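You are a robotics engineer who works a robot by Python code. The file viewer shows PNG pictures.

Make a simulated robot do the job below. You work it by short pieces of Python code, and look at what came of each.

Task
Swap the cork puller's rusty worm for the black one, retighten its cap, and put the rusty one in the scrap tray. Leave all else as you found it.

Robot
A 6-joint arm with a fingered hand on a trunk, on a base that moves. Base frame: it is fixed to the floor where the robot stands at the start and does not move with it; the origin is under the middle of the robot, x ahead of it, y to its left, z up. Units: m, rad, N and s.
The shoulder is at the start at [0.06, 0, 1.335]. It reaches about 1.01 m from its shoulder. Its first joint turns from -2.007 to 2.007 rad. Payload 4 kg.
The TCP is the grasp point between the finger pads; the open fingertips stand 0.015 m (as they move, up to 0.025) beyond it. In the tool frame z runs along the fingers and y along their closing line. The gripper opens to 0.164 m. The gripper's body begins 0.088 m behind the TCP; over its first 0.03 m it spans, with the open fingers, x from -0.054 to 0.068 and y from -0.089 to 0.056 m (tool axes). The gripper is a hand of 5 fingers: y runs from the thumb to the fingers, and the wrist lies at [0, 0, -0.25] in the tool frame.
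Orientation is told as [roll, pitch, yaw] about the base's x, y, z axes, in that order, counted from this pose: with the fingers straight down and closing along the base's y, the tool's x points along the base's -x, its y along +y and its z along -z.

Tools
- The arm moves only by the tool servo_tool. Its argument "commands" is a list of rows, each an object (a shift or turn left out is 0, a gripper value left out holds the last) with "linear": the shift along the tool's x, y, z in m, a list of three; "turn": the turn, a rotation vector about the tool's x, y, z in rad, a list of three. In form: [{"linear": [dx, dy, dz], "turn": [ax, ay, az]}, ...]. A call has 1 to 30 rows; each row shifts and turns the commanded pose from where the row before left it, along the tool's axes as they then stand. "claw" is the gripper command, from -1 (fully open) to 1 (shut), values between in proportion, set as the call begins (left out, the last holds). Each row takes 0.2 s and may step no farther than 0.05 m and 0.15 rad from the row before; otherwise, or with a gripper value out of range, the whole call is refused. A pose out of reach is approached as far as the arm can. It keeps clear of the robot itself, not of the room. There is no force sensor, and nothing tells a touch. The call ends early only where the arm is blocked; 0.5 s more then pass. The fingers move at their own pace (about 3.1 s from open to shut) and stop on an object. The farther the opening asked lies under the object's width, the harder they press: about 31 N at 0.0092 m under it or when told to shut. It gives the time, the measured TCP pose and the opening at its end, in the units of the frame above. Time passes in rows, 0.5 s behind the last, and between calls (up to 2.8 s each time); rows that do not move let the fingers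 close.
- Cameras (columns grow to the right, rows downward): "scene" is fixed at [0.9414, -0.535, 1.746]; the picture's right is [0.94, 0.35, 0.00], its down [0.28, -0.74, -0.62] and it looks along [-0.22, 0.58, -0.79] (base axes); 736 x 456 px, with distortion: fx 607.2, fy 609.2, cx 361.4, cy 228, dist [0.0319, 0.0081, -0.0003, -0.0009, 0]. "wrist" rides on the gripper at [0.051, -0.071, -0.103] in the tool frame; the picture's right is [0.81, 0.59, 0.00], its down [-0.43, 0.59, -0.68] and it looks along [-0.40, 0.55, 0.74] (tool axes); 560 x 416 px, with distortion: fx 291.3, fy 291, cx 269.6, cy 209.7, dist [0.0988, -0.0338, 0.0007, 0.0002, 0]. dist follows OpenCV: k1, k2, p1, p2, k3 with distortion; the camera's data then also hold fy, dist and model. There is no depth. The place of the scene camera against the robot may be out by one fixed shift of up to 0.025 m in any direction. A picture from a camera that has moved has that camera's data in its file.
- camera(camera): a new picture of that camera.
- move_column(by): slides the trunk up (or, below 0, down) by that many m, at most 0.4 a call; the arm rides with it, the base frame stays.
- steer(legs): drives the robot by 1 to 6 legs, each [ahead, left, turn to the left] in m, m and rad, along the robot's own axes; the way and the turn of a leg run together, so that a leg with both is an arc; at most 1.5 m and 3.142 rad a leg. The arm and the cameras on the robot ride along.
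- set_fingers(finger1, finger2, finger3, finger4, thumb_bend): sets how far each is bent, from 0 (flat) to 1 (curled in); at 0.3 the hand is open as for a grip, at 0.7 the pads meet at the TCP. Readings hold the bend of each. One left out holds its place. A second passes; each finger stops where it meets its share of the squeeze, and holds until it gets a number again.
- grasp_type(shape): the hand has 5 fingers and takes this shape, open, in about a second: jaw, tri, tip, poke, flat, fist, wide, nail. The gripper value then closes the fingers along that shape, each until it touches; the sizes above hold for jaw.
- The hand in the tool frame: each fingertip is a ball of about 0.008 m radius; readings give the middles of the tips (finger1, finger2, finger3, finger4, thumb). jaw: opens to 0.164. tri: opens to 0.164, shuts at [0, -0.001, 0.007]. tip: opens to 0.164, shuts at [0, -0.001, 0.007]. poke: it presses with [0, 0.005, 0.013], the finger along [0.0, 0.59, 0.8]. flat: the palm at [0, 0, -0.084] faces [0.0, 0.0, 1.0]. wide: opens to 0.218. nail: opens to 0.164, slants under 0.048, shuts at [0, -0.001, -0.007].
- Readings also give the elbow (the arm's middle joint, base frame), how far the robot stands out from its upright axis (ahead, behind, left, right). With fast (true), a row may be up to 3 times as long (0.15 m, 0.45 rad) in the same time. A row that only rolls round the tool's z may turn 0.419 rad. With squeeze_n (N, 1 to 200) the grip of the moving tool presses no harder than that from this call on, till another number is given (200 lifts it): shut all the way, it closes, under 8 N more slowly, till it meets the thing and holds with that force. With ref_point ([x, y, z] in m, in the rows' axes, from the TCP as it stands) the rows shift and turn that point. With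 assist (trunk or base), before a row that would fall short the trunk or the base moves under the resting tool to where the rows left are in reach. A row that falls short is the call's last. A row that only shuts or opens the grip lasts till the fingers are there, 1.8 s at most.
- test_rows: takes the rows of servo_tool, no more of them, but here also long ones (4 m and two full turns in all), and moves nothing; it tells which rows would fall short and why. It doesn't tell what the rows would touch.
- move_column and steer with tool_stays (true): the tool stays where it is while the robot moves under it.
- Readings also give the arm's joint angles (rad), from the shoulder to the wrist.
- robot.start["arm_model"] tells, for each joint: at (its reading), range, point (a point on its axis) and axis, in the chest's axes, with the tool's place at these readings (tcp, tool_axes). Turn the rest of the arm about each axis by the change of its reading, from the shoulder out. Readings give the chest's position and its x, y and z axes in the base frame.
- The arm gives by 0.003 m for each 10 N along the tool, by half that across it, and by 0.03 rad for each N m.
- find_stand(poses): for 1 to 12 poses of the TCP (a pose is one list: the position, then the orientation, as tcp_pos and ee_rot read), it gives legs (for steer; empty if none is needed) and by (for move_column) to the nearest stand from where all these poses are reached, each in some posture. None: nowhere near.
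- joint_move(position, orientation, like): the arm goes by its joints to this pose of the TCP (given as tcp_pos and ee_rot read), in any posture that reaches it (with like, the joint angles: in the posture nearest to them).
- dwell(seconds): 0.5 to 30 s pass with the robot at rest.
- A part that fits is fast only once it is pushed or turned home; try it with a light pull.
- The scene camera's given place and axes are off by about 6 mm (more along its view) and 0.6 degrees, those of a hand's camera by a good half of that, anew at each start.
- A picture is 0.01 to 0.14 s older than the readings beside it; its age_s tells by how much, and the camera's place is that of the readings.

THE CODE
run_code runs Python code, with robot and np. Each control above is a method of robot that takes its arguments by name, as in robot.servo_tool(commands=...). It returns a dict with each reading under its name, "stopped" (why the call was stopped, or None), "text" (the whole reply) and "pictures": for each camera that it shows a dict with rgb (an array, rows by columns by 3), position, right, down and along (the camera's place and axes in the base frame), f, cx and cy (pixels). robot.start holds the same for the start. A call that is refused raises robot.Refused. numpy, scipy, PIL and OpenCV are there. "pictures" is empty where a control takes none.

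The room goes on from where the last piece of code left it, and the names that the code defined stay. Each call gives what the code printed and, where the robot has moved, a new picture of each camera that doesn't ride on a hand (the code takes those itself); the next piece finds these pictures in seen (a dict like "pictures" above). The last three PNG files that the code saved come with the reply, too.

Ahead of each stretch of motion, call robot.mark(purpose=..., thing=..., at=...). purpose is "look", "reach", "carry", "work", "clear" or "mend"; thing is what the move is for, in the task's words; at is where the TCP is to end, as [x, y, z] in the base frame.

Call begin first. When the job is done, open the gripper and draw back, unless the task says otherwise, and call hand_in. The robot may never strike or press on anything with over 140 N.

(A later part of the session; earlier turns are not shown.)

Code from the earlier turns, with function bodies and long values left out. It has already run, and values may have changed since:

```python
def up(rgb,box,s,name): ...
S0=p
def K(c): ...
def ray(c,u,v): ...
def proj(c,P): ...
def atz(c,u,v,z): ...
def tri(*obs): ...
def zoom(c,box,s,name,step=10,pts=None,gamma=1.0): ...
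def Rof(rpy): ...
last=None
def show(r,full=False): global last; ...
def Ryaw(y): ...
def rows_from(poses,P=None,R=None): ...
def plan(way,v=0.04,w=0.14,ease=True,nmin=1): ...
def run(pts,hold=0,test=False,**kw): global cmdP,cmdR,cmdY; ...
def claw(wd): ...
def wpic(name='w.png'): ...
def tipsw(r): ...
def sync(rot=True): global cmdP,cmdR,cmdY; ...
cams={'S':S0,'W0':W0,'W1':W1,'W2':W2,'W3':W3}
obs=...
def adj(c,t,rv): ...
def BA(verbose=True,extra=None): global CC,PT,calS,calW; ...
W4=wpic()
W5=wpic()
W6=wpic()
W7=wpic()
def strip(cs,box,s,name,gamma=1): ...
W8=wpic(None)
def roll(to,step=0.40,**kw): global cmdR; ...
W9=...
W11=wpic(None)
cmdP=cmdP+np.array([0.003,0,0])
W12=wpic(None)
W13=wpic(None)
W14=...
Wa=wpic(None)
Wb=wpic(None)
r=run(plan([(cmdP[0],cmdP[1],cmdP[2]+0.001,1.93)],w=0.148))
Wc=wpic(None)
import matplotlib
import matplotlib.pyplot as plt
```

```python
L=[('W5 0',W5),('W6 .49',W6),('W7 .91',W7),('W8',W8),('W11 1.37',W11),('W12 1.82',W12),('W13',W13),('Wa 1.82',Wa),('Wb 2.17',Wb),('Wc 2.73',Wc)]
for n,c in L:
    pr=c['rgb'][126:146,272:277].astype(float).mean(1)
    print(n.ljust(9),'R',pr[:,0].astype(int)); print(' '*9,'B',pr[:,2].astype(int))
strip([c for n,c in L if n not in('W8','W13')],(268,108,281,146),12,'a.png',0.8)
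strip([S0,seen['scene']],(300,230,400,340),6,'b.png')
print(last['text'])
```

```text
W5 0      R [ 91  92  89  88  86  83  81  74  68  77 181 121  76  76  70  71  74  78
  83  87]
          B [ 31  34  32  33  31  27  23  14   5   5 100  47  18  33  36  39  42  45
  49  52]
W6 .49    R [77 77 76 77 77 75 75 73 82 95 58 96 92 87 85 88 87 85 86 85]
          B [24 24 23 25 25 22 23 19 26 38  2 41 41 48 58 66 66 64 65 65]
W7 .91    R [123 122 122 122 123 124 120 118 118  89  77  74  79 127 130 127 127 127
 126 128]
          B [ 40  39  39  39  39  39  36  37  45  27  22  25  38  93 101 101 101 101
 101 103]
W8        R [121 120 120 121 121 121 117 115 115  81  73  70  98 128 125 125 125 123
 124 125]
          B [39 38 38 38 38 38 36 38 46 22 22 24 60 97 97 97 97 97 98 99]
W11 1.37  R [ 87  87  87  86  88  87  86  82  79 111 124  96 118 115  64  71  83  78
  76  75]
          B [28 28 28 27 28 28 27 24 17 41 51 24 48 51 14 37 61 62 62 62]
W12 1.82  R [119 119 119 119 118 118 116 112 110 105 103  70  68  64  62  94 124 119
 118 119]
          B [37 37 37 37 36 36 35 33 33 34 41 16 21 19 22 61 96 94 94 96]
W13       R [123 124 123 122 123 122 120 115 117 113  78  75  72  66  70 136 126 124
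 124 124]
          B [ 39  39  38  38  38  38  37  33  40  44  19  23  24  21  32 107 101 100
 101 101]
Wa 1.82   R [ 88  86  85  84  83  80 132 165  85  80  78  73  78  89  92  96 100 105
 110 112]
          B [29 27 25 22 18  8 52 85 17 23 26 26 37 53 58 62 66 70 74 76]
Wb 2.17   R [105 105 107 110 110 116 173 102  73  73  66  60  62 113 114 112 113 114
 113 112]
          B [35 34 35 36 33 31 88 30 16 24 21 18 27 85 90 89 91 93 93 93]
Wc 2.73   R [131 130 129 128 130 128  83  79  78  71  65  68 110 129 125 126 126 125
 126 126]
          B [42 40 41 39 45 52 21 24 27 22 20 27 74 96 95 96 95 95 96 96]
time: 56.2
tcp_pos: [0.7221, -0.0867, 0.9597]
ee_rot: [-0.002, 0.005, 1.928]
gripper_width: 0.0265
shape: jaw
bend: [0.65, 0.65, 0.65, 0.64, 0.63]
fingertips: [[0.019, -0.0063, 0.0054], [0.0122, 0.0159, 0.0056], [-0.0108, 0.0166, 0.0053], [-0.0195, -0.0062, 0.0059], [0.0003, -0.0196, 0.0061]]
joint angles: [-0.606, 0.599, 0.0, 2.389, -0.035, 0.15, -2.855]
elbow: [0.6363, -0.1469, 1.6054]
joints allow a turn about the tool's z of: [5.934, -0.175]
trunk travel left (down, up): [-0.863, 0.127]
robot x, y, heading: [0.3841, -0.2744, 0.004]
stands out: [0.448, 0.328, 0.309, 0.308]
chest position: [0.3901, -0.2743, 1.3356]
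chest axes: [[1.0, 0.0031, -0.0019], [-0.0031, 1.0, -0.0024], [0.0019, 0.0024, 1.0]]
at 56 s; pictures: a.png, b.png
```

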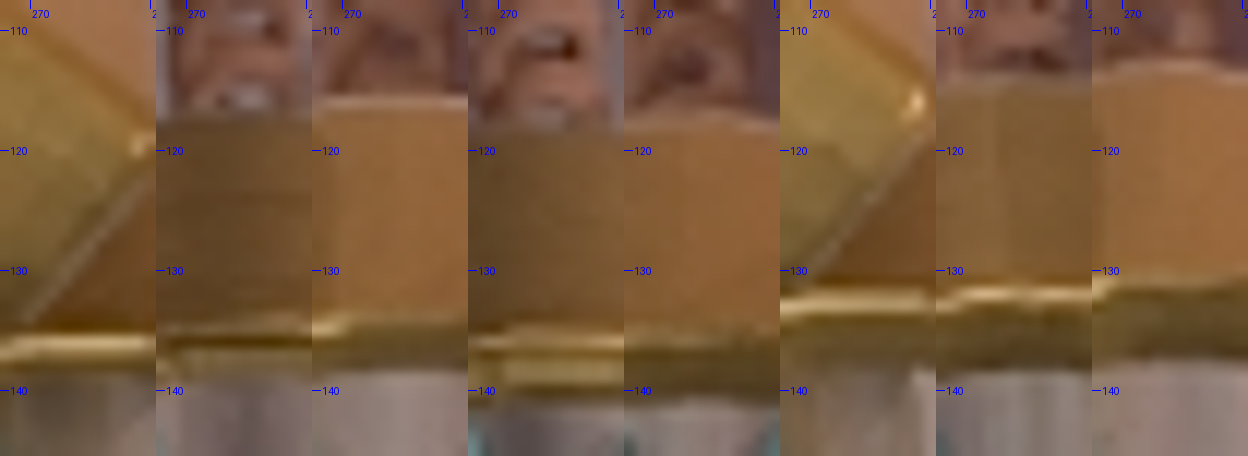

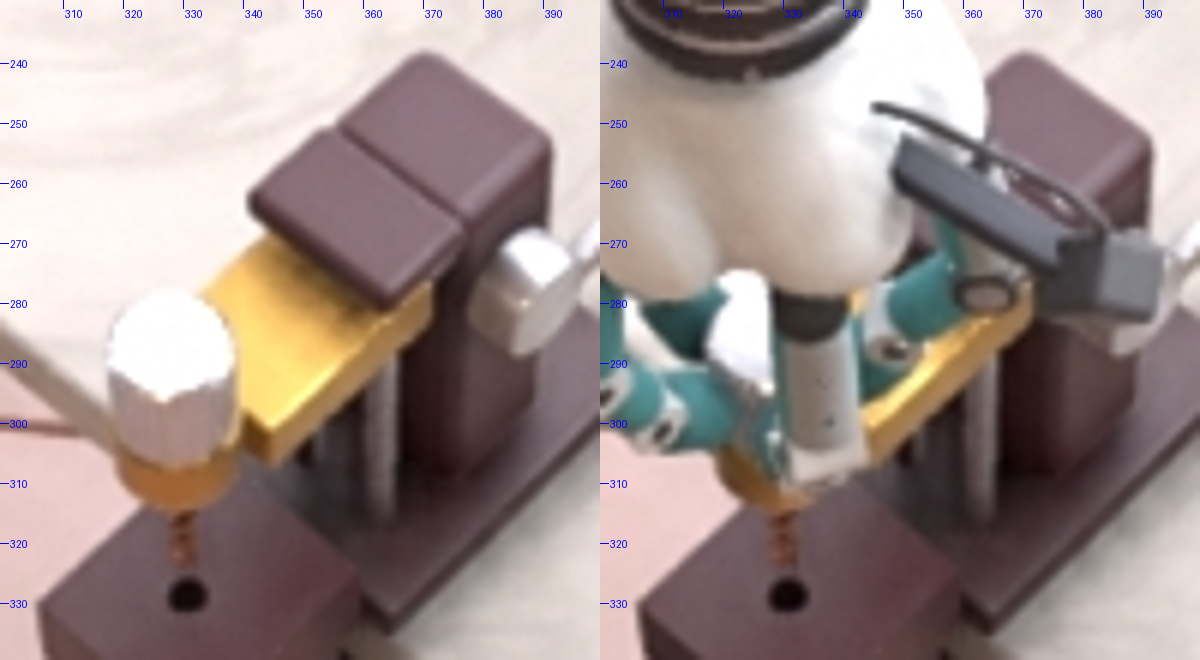

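```python
robot.mark(purpose='work',thing="cork puller's cap",at=[0.722,-0.0867,0.96])
cx,cy=cmdP[0],cmdP[1]; z0=0.9597
r=run([(cx,cy,z0,1.93)]*3,claw=claw(0.05))
if r['gripper_width']>0.040:
    r=roll(-3.8)
    W15=wpic(None)
    strip([W4,W9,W14,W15],(245,100,310,240),5,'a.png',0.8)
    for c in (W4,W9,W14,W15):
        pr=c['rgb'][124:146,274:279].astype(float).mean(1); print(pr[:,0].astype(int)); print(pr[:,2].astype(int))
print(cmdP)
```

```text
t 57.9 tcp [0.723, -0.0873, 0.9587] rot [-0.002, 0.005, 1.928] w 0.0488 q [-0.602, 0.604, 0.0, 2.384, -0.033, 0.152, -2.862] stopped None
t 61.5 tcp [0.721, -0.0869, 0.9595] rot [0.004, 0.001, 2.481] w 0.0488 q [-0.604, 0.606, 0.0, 2.381, -0.01, 0.157, 2.848] stopped None
[113 111 107 106 101  95  90  89  85  82  79  82 178 130  79  84  87  88
  90  92  95  99]
[39 39 38 39 38 34 31 31 26 21 13  6 94 53 18 35 44 47 49 51 53 55]
[ 84  86  87  88  84 141 130  78  78  79  92  98 102 106 111 115 119 120
 120 122 122 123]
[22 22 22 21 11 63 57 16 24 29 47 57 61 66 70 73 77 77 76 79 80 82]
[ 99  97  97  99  99  98 110 187 110  91  92  90  88 112 118 120 124 127
 132 135 134 136]
[31 27 26 26 25 20 25 99 32 24 31 32 34 64 75 78 81 83 87 89 88 91]
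[ 91  89  89  90  91  90 118 182  86  84  84  81  80  77 101 118 118 124
 127 128 129 130]
[27 25 24 23 22 15 35 99 15 25 28 27 28 28 57 78 79 85 87 88 90 92]
[ 0.7225 -0.0864  0.9597]
at 62 s; pictures: scene, a.png
```

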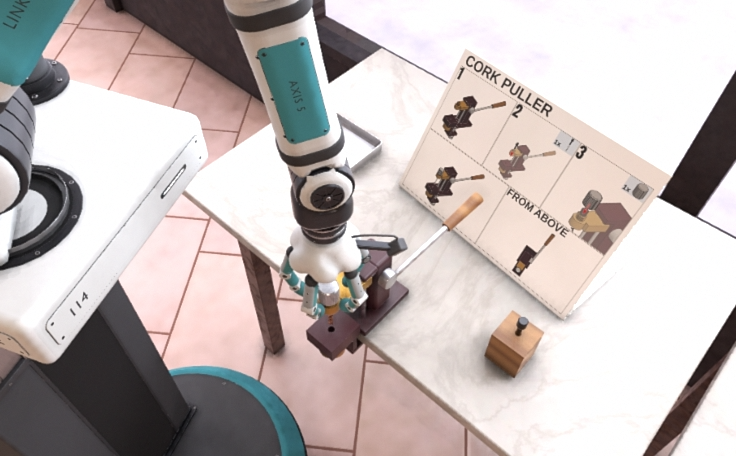

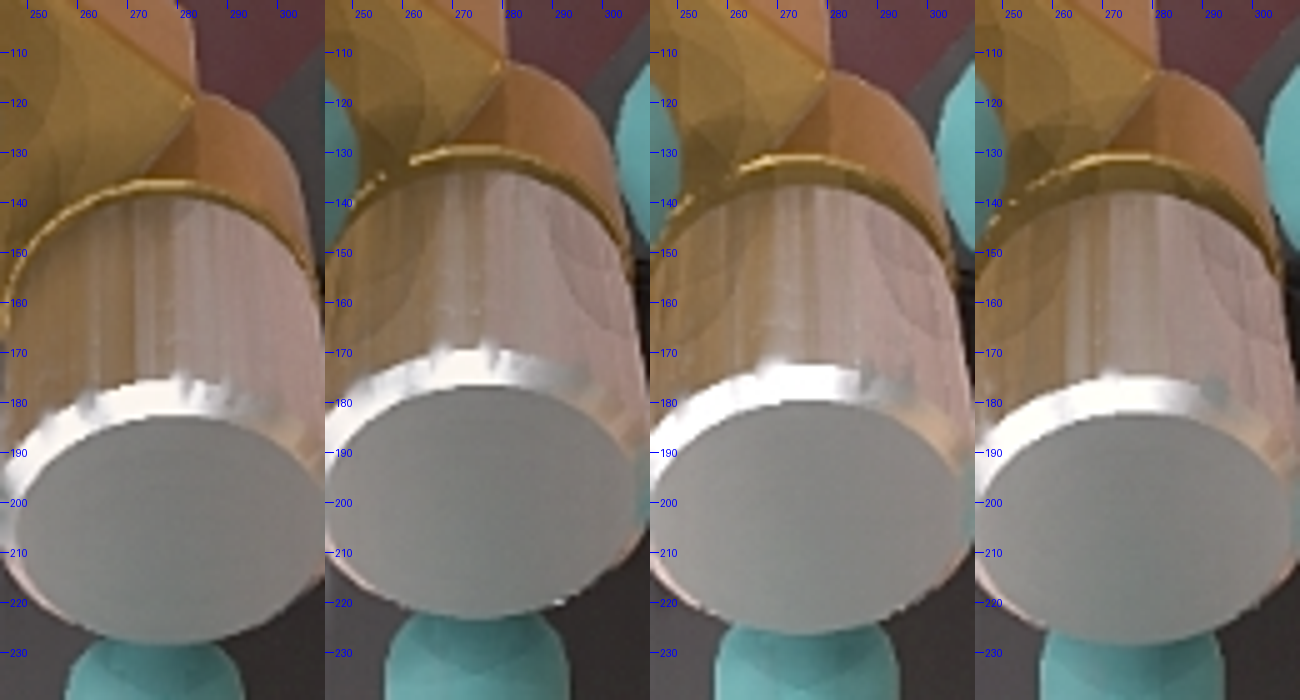

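```python
robot.mark(purpose='work',thing="cork puller's cap",at=[0.722,-0.0867,0.965])
r=run([(cmdP[0],cmdP[1],cmdP[2],-3.8)],hold=3,claw=1.0)
print(r['fingertips']); zg=r['tcp_pos'][2]
Wa=wpic(None)
r=run(plan([(cmdP[0],cmdP[1],cmdP[2]+0.0045,-1.6)],w=0.148))
Wb=wpic(None)
strip([Wa,Wb],(240,80,312,240),6,'a.png',0.8)
print(cmdP)
```

```text
t 64.3 tcp [0.7216, -0.0862, 0.9589] rot [0.003, 0.001, 2.485] w 0.0262 q [-0.602, 0.607, 0.0, 2.382, -0.01, 0.154, 2.845] stopped None
[[0.0191, -0.0063, 0.0054], [0.0128, 0.0158, 0.0058], [-0.0124, 0.0154, 0.0061], [-0.0198, -0.0058, 0.0055], [-0.0003, -0.0204, 0.0059]]
t 67.8 tcp [0.7222, -0.0879, 0.9578] rot [0.002, 0.0, -1.608] w 0.026 q [-0.602, 0.602, 0.0, 2.389, -0.007, 0.147, 0.648] stopped None
[ 0.7225 -0.0864  0.9642]
at 68 s; pictures: scene, a.png
```

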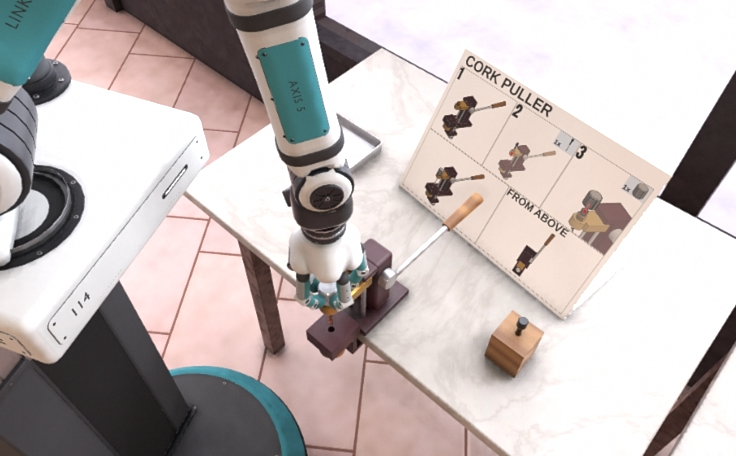

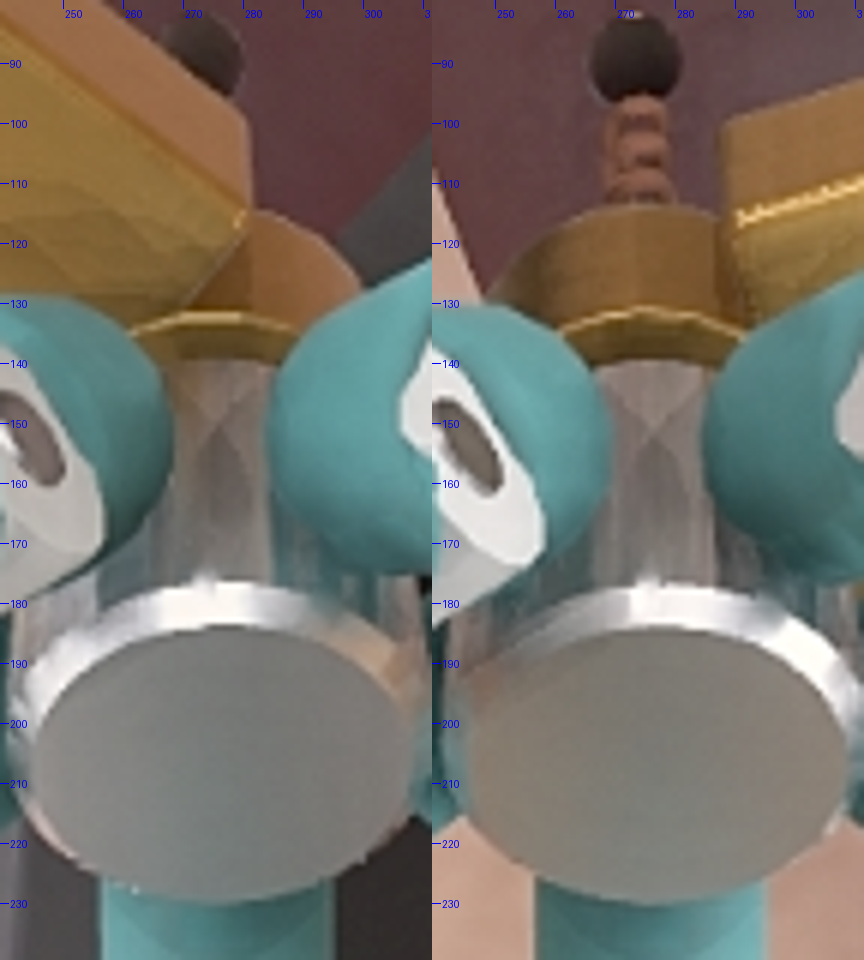

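```python
robot.mark(purpose='work',thing="cork puller's cap",at=[0.722,-0.0867,0.965])
r=run(plan([(cmdP[0],cmdP[1],cmdP[2]+0.001,1.93)],w=0.148))
Wd=wpic(None)
strip([W7,Wc,Wd],(240,80,312,240),6,'a.png',0.8)
print(cmdP)
```

```text
t 73.2 tcp [0.7215, -0.0866, 0.9596] rot [0.002, 0.004, 1.925] w 0.026 q [-0.604, 0.6, 0.0, 2.388, -0.012, 0.154, -2.876] stopped None
[ 0.7225 -0.0864  0.9652]
at 73 s; pictures: scene, a.png
```

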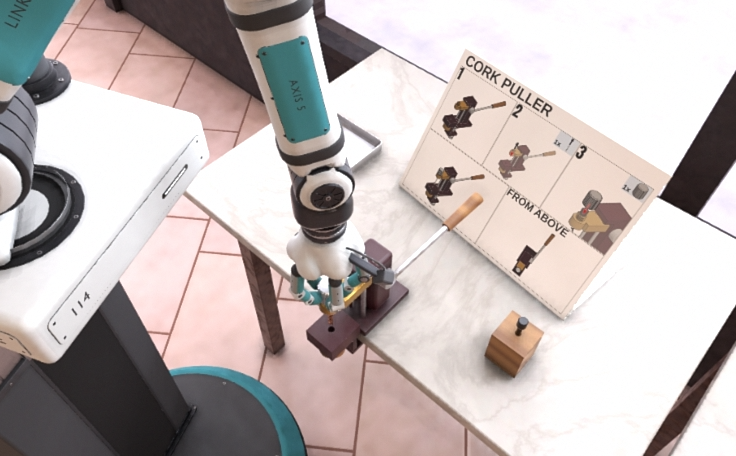

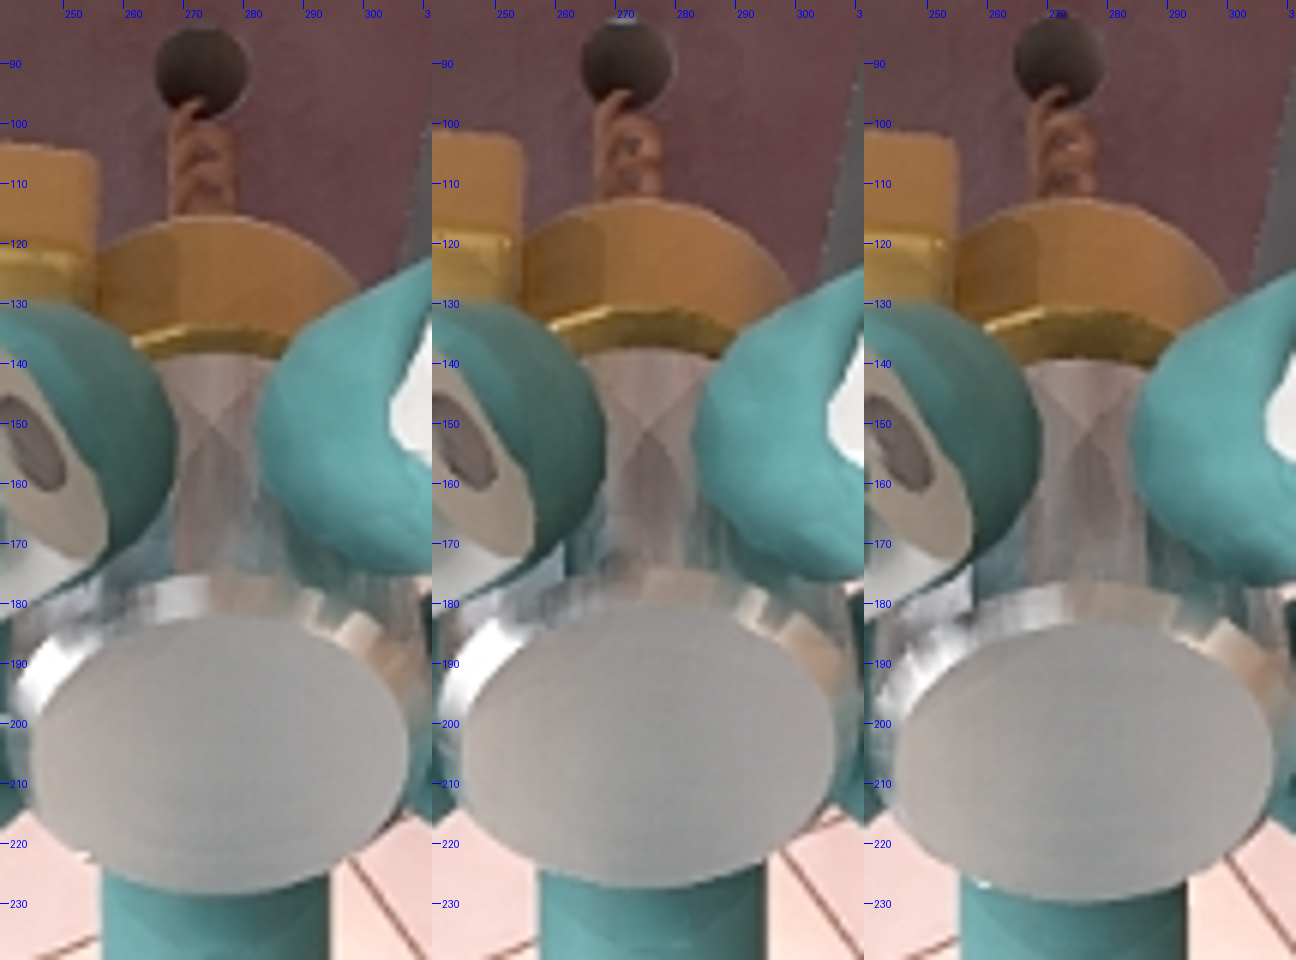

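```python
robot.mark(purpose='work',thing="cork puller's cap",at=[0.722,-0.0867,0.966])
cx,cy=cmdP[0],cmdP[1]; z0=0.9612
r=run([(cx,cy,z0,1.93)]*3,claw=claw(0.05))
assert r['gripper_width']>0.040
r=roll(-3.8)
W16=wpic(None)
for c in (W15,W16):
    pr=c['rgb'][124:146,274:279].astype(float).mean(1); print(pr[:,0].astype(int)); print(pr[:,2].astype(int))
r=run([(cmdP[0],cmdP[1],cmdP[2],-3.8)],hold=3,claw=1.0)
Wa=wpic(None)
r=run(plan([(cmdP[0],cmdP[1],cmdP[2]+0.004,-1.0)],w=0.148))
Wb=wpic(None)
strip([W16,Wa,Wb],(240,80,312,240),6,'a.png',0.8)
print(cmdP)
```

```text
t 74.8 tcp [0.722, -0.0855, 0.961] rot [0.002, 0.004, 1.927] w 0.0501 q [-0.604, 0.6, 0.0, 2.381, -0.016, 0.162, -2.875] stopped None
t 78.4 tcp [0.7221, -0.0857, 0.9608] rot [0.003, -0.005, 2.477] w 0.0501 q [-0.599, 0.602, 0.0, 2.382, 0.017, 0.161, 2.819] stopped None
[ 91  89  89  90  91  90 118 182  86  84  84  81  80  77 101 118 118 124
 127 128 129 130]
[27 25 24 23 22 15 35 99 15 25 28 27 28 28 57 78 79 85 87 88 90 92]
[ 91  90  91  93  93 104 180 124  87  88  86  84  83  83  86 120 123 123
 125 126 127 130]
[26 23 24 23 19 21 93 45 20 29 29 28 28 29 36 75 81 81 83 85 85 87]
t 80.5 tcp [0.7215, -0.0869, 0.9595] rot [-0.001, -0.001, 2.485] w 0.0262 q [-0.599, 0.604, 0.0, 2.382, 0.019, 0.154, 2.812] stopped None
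t 85.0 tcp [0.7206, -0.0884, 0.9644] rot [0.0, 0.001, -0.998] w 0.0262 q [-0.599, 0.588, 0.0, 2.389, 0.019, 0.162, 0.01] stopped None
[ 0.7225 -0.0864  0.9652]
at 85 s; pictures: scene, a.png
```

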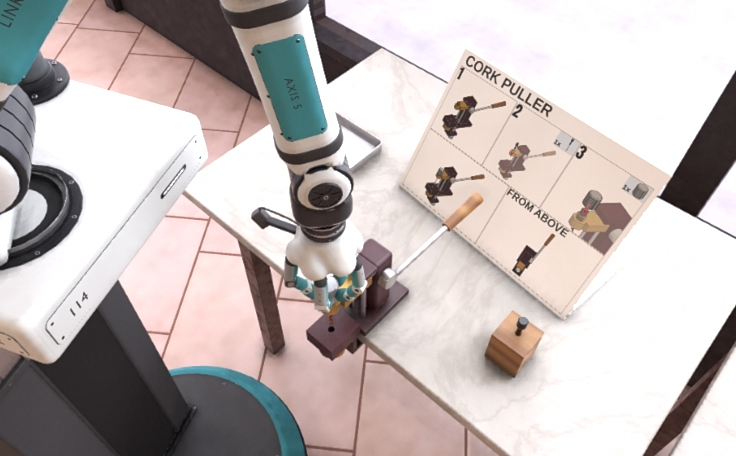

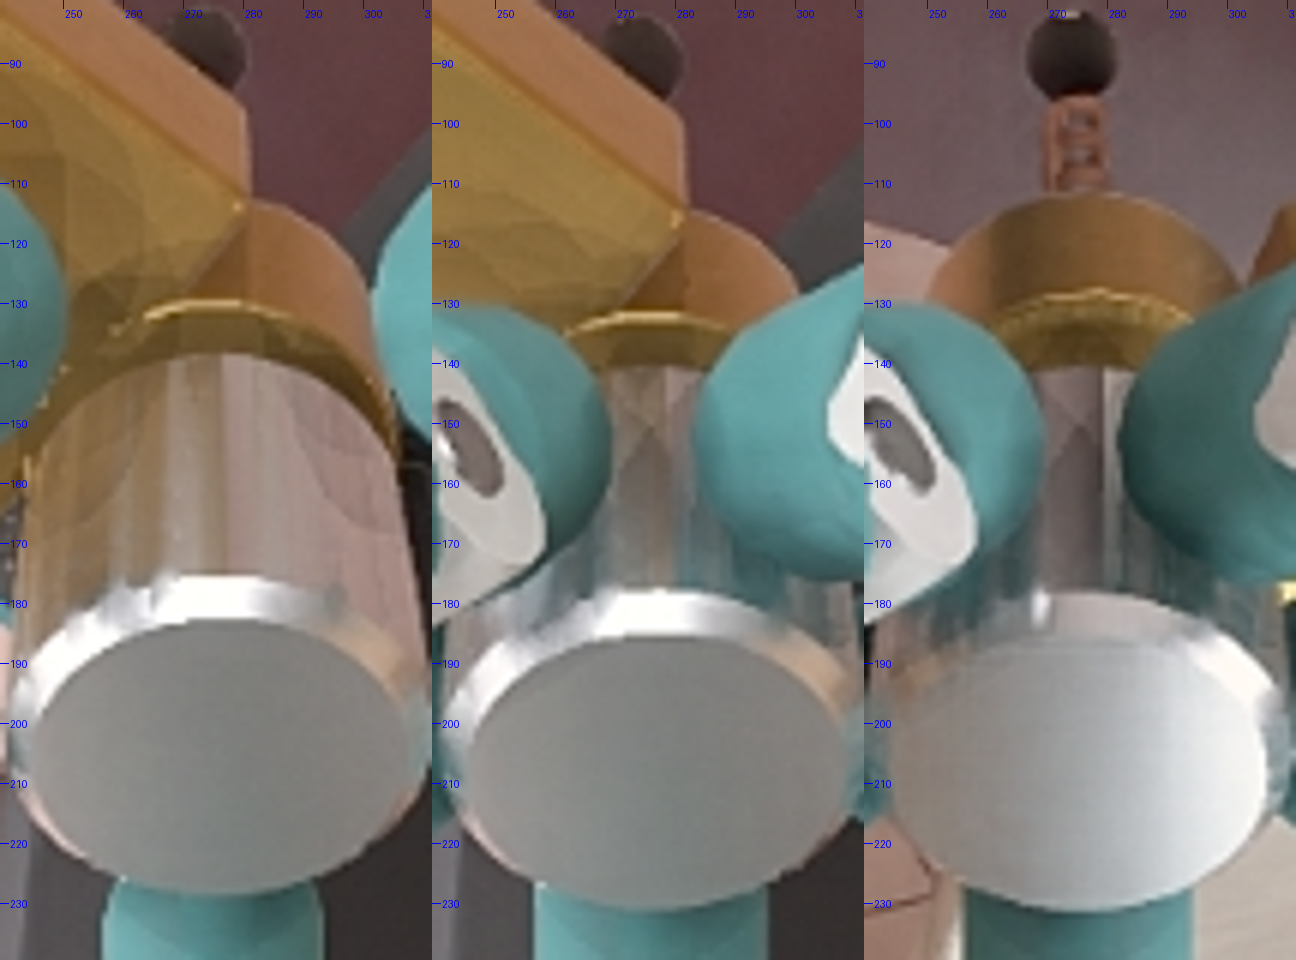

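```python
Wcap_off=Wb
robot.mark(purpose='carry',thing="cork puller's cap",at=[0.722,-0.0865,1.02])
r=run(plan([(0.7228,-0.086,0.98,-1.0),(0.7228,-0.086,1.02,-1.0)],v=0.012))
W17=wpic()
zoom(W17,(230,40,330,240),6,'a.png',gamma=0.8)
zoom(seen['scene'],(295,240,375,340),10,'b.png')
S17=seen['scene']
```

```text
t 86.7 tcp [0.7215, -0.0856, 1.0192] rot [0.0, 0.001, -1.0] w 0.0261 q [-0.602, 0.407, 0.0, 2.429, 0.009, 0.304, 0.024] stopped None
at 87 s; pictures: scene, w.png, a.png, b.png
```

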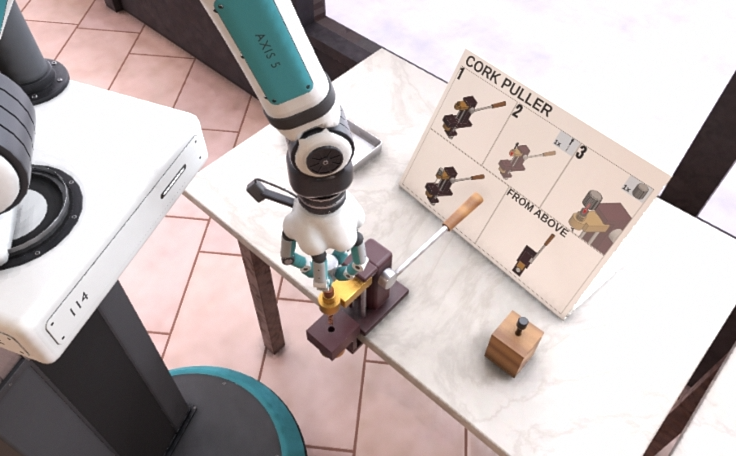

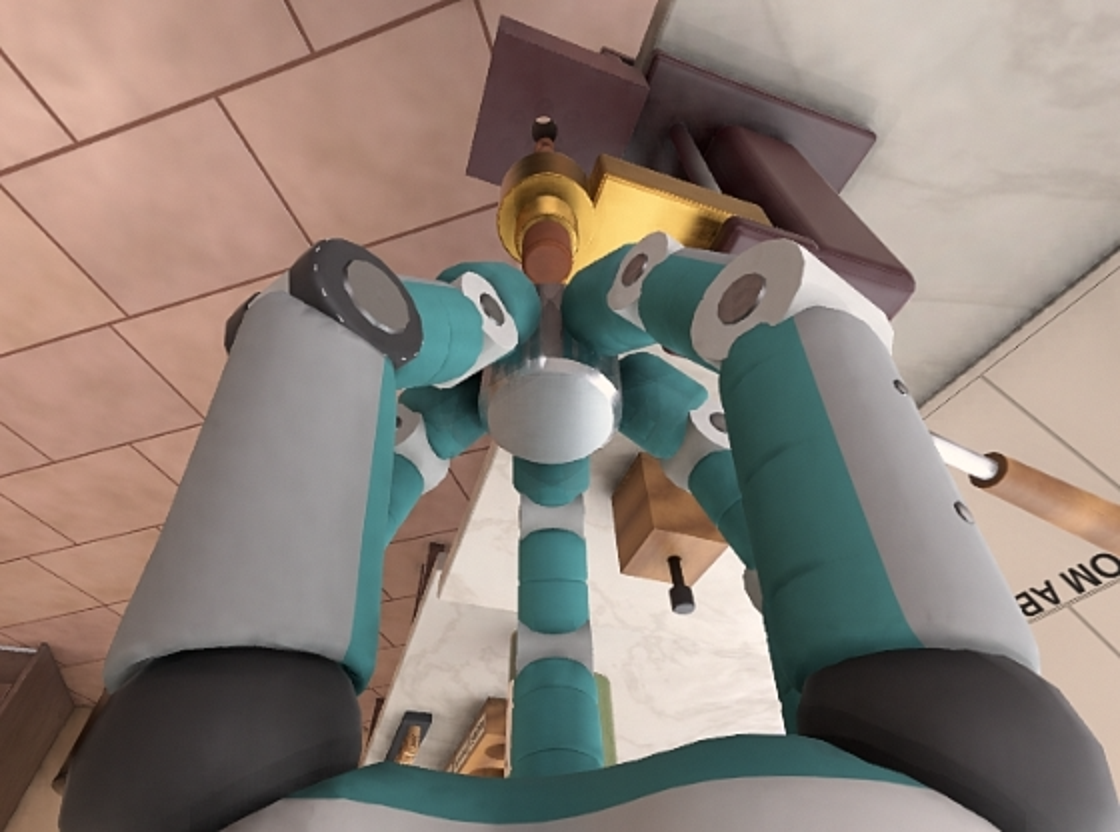

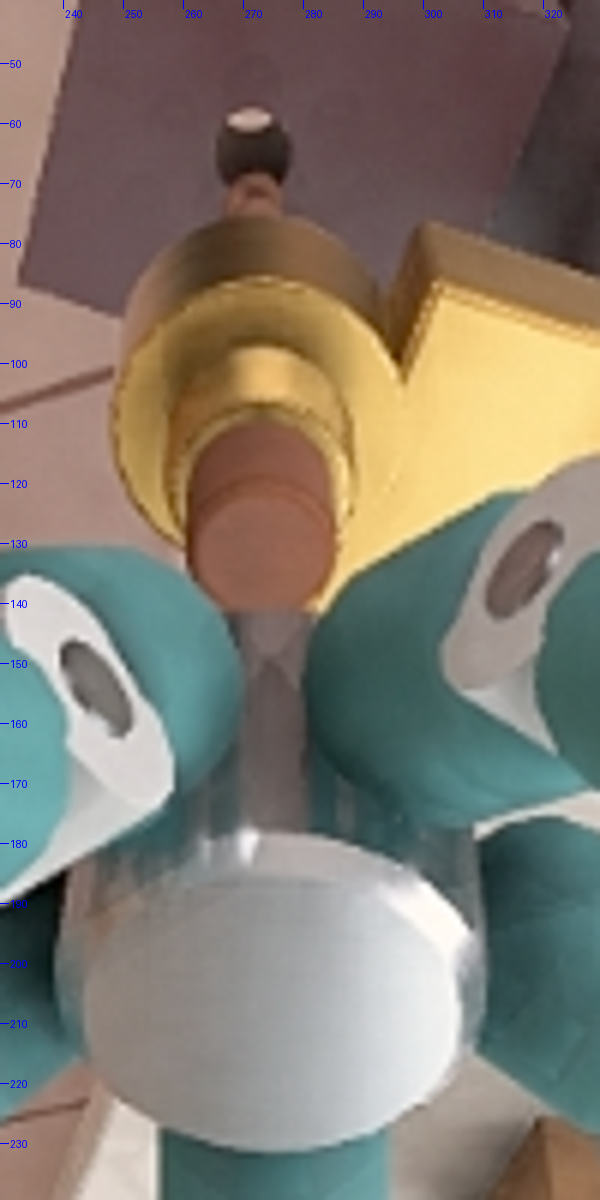

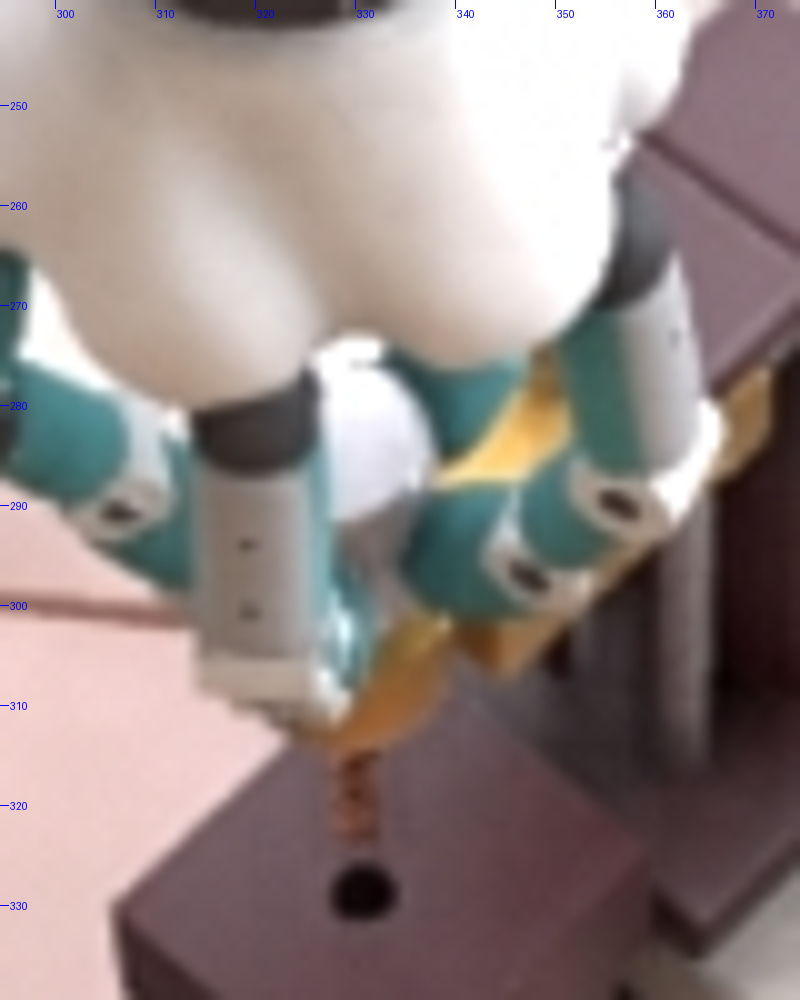

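```python
zoom(W17,(295,215,385,315),10,'a.png',gamma=0.8)
zoom(W17,(220,0,460,110),5,'b.png',gamma=0.7)
zoom(W6,(205,0,450,160),5,'c.png',gamma=0.7)
```

```text
at 87 s; pictures: a.png, b.png, c.png
```

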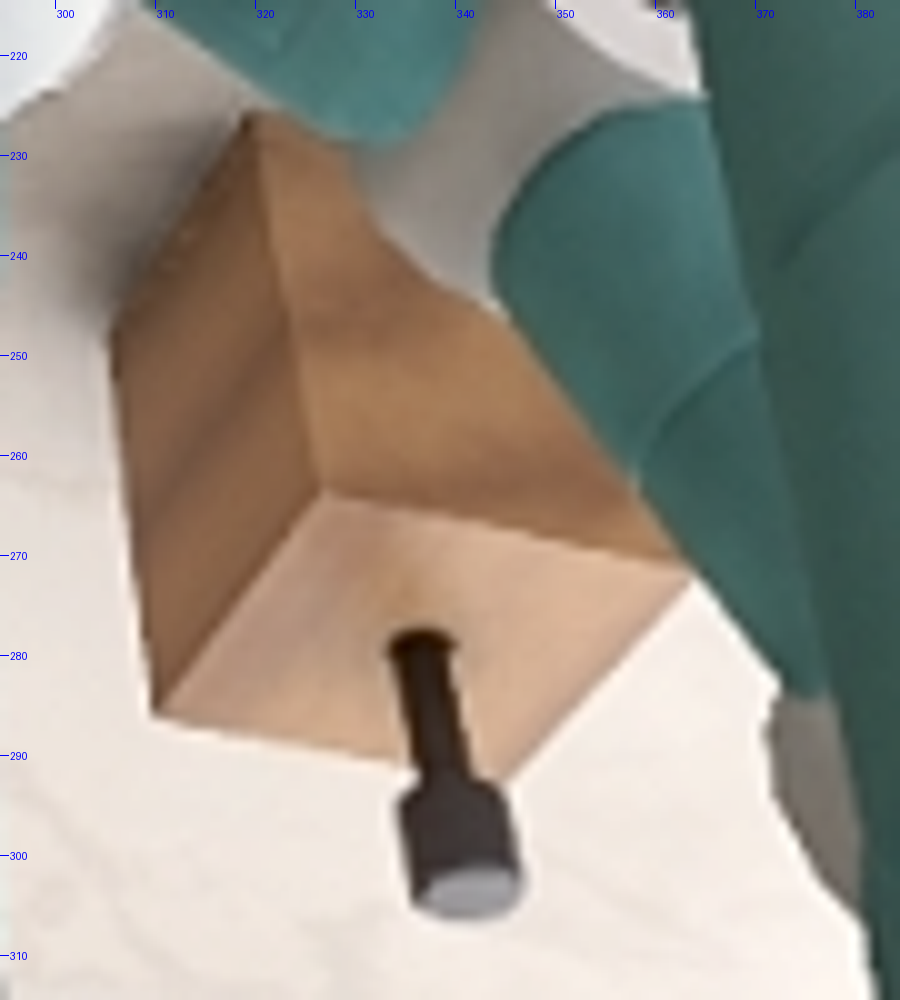

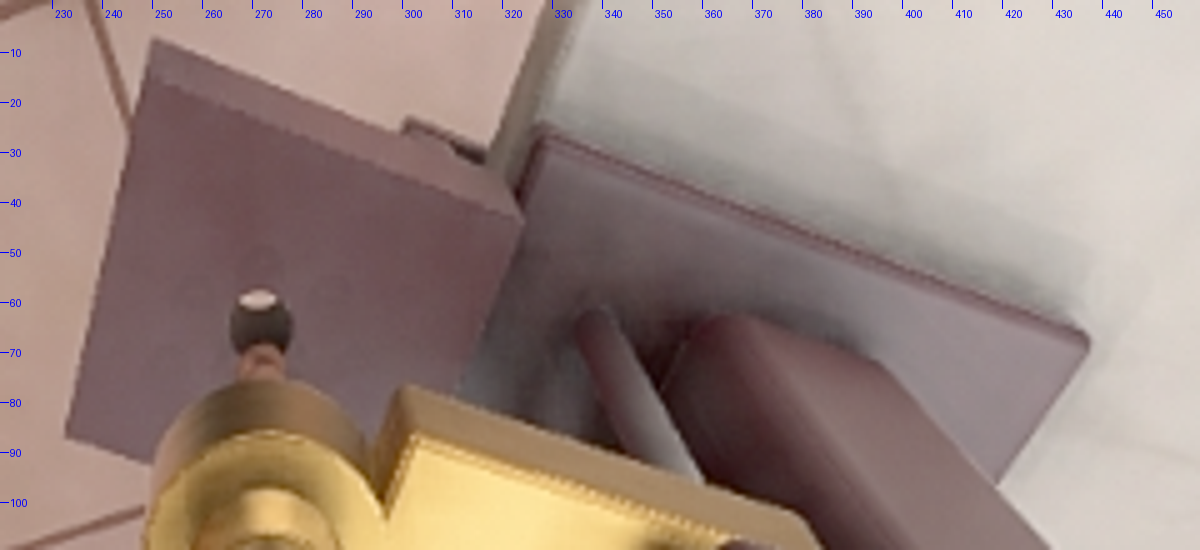

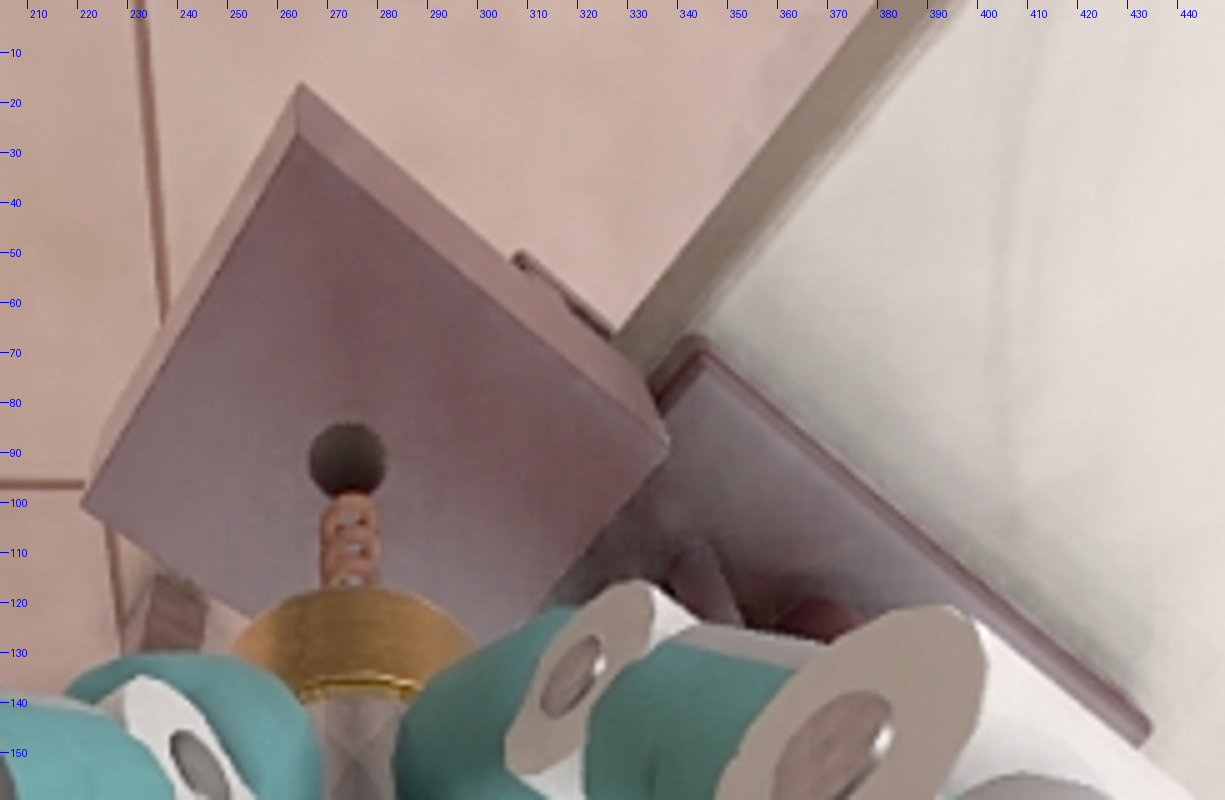

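```python
cams.update(W6=W6,W17=W17,W7=W7)
obs['hole']+=[('W6',274.0,91.5,.4),('W17',271.7,63.7,.4),('W7',273.1,91.5,.4)]
obs['plateL']+=[('W6',264.2,26.3,.5),('W17',249,15,.7)]
obs['plateR']+=[('W6',220.3,100,.5),('W17',232.3,86.5,.5),('W7',321,52,1)]
obs['goldL']+=[('W17',302.7,86.5,.8)]
obs['blkTL']+=[('W17',326.8,263.5,.5)]
obs['blkTR']+=[('W17',309.7,286,.5)]
obs['blkBL']+=[('W17',319.6,225,.8)]
obs['blkBR']+=[('W17',305.3,248.5,.8)]
obs['blkhole']+=[('W17',336.6,279,.5)]
obs['black']=[('S',523,320.3,.4),('W17',341.6,303.8,.4)]
def extra(x,C,P):
    return [(P['hole'][:2]-P['cap'][:2])/0.0002,(P['blkhole'][:2]-P['black'][:2])/0.001,
            (P['plateL'][2]-P['hole'][2])/0.0002,(P['plateR'][2]-P['hole'][2])/0.0002,(P['blkBL'][2]-P['blkBR'][2])/.0003,(P['blkTL'][2]-P['blkTR'][2])/.0003,(P['blkTL'][2]-P['blkhole'][2])/.0003]
BA(extra=extra)
def onaxis(c,u,v,xy):
    zs=np.arange(0.75,1.15,0.0001); uv=proj(c,np.c_[np.full_like(zs,xy[0]),np.full_like(zs,xy[1]),zs]); e=np.linalg.norm(uv-(u,v),axis=1); i=np.argmin(e); return round(zs[i],4),round(e[i],2)
ax=PT['cap'][:2]
print('head top',onaxis(CC['W17'],273.3,132.6,ax),'boss top',onaxis(CC['W17'],272.6,110.5,ax),'neck top',onaxis(CC['W17'],273,122,ax))
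```

```text
cost 11.118777818383144 S [-0.0013  0.004   0.0078  0.0007  0.004  -0.0012] W [-0.0026  0.0005 -0.0003 -0.0043 -0.0027  0.0049] sdW [0.0006 0.0021 0.0022 0.0028 0.0024 0.0029]
cap [ 0.7214 -0.0862  0.9619] sd [0.0004 0.0004 0.0032] [('S', [-0.2, -0.0]), ('W2', [-0.2, 0.0]), ('W3', [0.1, 0.2]), ('W4', [-0.2, -0.2])]
goldR [ 0.7454 -0.0819  0.9291] sd [0.0005 0.0005 0.0035] [('S', [-0.5, 0.4]), ('W2', [0.3, 0.1]), ('W3', [-0.2, 0.1])]
goldL [ 0.7063 -0.0664  0.9294] sd [0.0005 0.0004 0.0033] [('W2', [0.0, -0.3]), ('W0', [0.2, 0.6]), ('W4', [0.1, 0.0]), ('W17', [-0.3, 0.0])]
plateR [ 0.738  -0.1249  0.8324] sd [0.0004 0.0005 0.0037] [('S', [0.2, 0.7]), ('W0', [-0.6, 0.2]), ('W3', [0.3, -0.0]), ('W6', [0.2, -0.0]), ('W17', [0.1, -0.3]), ('W7', [-0.0, -0.0])]
plateL [ 0.6831 -0.1028  0.8323] sd [0.0005 0.0005 0.0037] [('S', [-0.0, -0.5]), ('W0', [-0.2, 0.1]), ('W2', [0.3, 0.1]), ('W6', [-0.0, 0.3]), ('W17', [-0.3, -1.2])]
hole [ 0.7213 -0.0862  0.8323] sd [0.0004 0.0004 0.0037] [('S', [0.2, -0.2]), ('W0', [0.1, -0.1]), ('W6', [-0.0, -0.2]), ('W17', [0.0, 0.6]), ('W7', [0.1, -0.0])]
blkTL [ 0.9742 -0.024   0.8711] sd [0.0019 0.0013 0.0038] [('S', [0.0, -0.4]), ('W1', [-0.1, 0.0]), ('W17', [-0.2, 0.0])]
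blkTR [ 1.0294 -0.0461  0.8711] sd [0.0022 0.0014 0.0038] [('S', [-0.1, -0.1]), ('W1', [-0.2, -0.2]), ('W17', [0.0, 0.0])]
blkBL [ 0.9739 -0.0242  0.7974] sd [0.0019 0.0012 0.0041] [('S', [-0.1, 0.2]), ('W1', [-0.0, 0.1]), ('W2', [-0.3, -0.5]), ('W17', [-0.1, 0.6])]
blkBR [ 1.0288 -0.0459  0.7974] sd [0.0023 0.0016 0.0041] [('S', [0.1, -0.0]), ('W1', [-0.0, 0.2]), ('W17', [-0.1, -0.3])]
blkhole [ 1.0126 -0.0069  0.8711] sd [0.0022 0.0014 0.0038] [('S', [0.1, 0.1]), ('W1', [-0.1, 0.0]), ('W17', [-0.0, -0.1])]
cardcap [0.9917 0.1529 0.8181] sd [0.0027 0.0037 0.0051] [('S', [0.1, 0.1]), ('W1', [0.1, 0.0])]
black [ 1.0126 -0.0071  0.9109] sd [0.0022 0.0013 0.0037] [('S', [-0.0, 0.1]), ('W17', [0.1, 0.0])]
head top (np.float64(0.9581), np.float64(0.08)) boss top (np.float64(0.9274), np.float64(0.24)) neck top (np.float64(0.9443), np.float64(0.13))
at 87 s; pictures: none, as the robot has not moved
```

```python
robot.mark(purpose='carry',thing="cork puller's cap",at=[0.615,0.10,0.823])
pts=plan([(0.66,0.0,1.005,-0.85),(0.617,0.095,0.92,-0.62),(0.615,0.10,0.832,-0.6)],v=0.032)
r=run(pts)
W18=wpic()
S18=robot.camera(camera='scene')['pictures']['scene']
zoom(S18,(240,160,340,270),8,'a.png')
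```

```text
t 89.6 tcp [0.6144, 0.0998, 0.83] rot [0.0, -0.002, -0.601] w 0.026 q [-1.147, 1.045, 0.0, 1.979, -0.016, 0.113, 0.197] stopped None
at 90 s; pictures: scene, w.png, a.png
```

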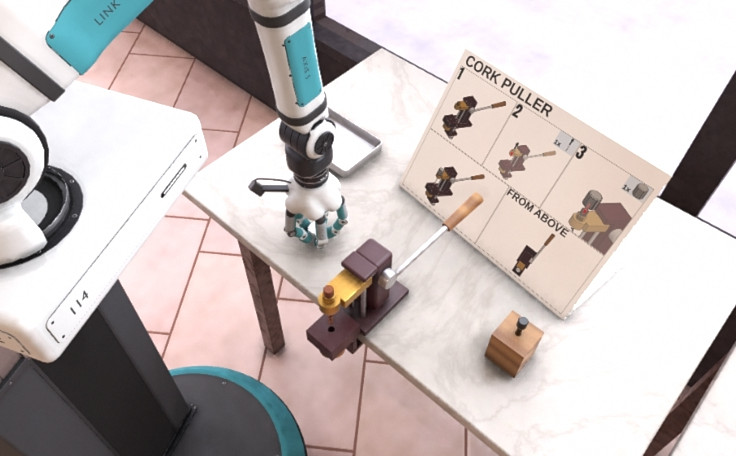

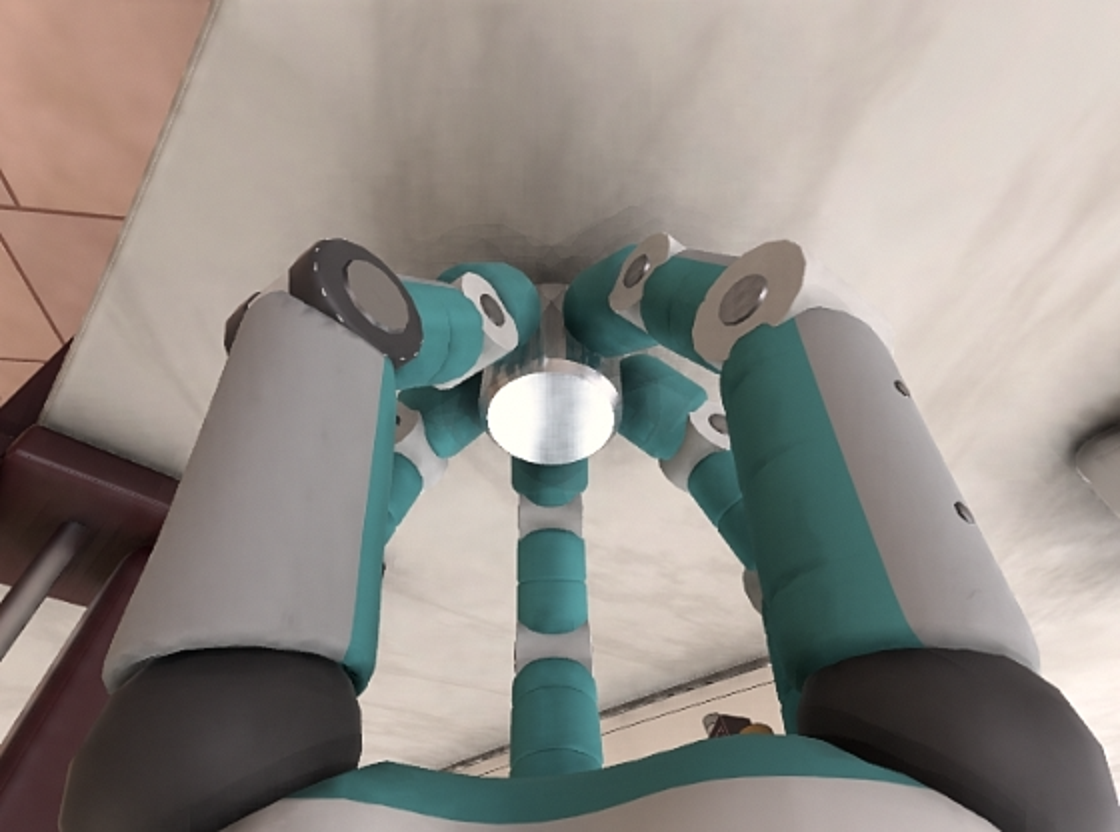

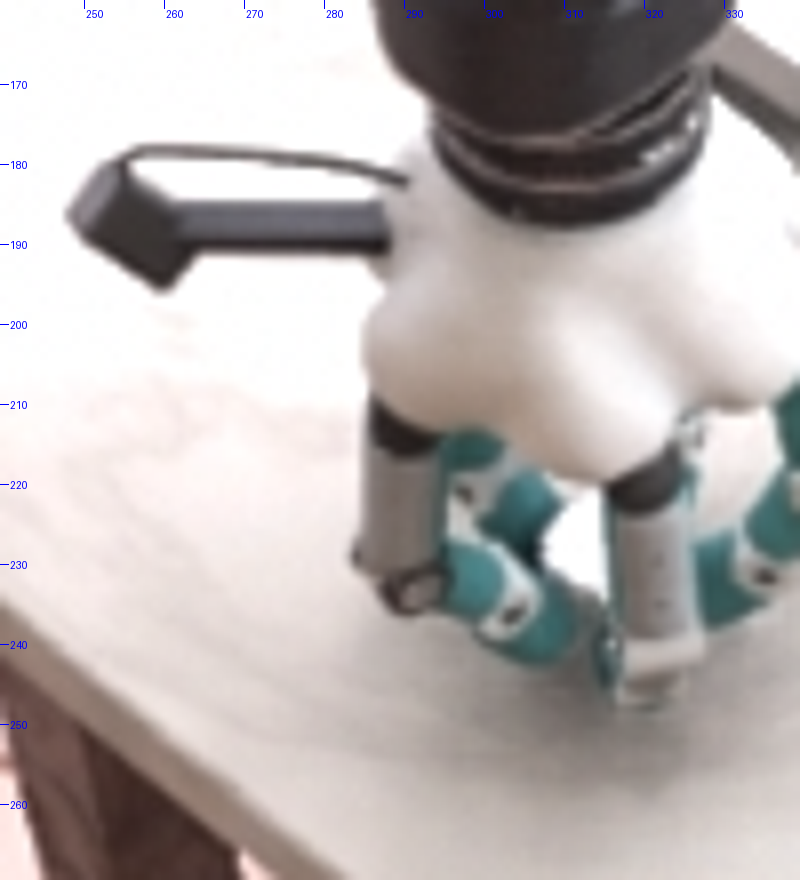

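```python
r=run(plan([(0.615,0.10,0.823,-0.6)],v=0.003))
W19=wpic(None)
strip([W18,W19],(230,90,330,240),6,'a.png',0.8)
print(r['fingertips'])
```

```text
t 91.1 tcp [0.6132, 0.0997, 0.8232] rot [0.0, -0.004, -0.601] w 0.0261 q [-1.148, 1.065, 0.0, 1.965, -0.023, 0.108, 0.204] stopped None
[[0.0178, -0.0056, 0.0059], [0.0119, 0.0161, 0.0038], [-0.0122, 0.0153, 0.006], [-0.0183, -0.0054, 0.006], [0.0003, -0.0197, 0.0057]]
at 91 s; pictures: scene, a.png
```

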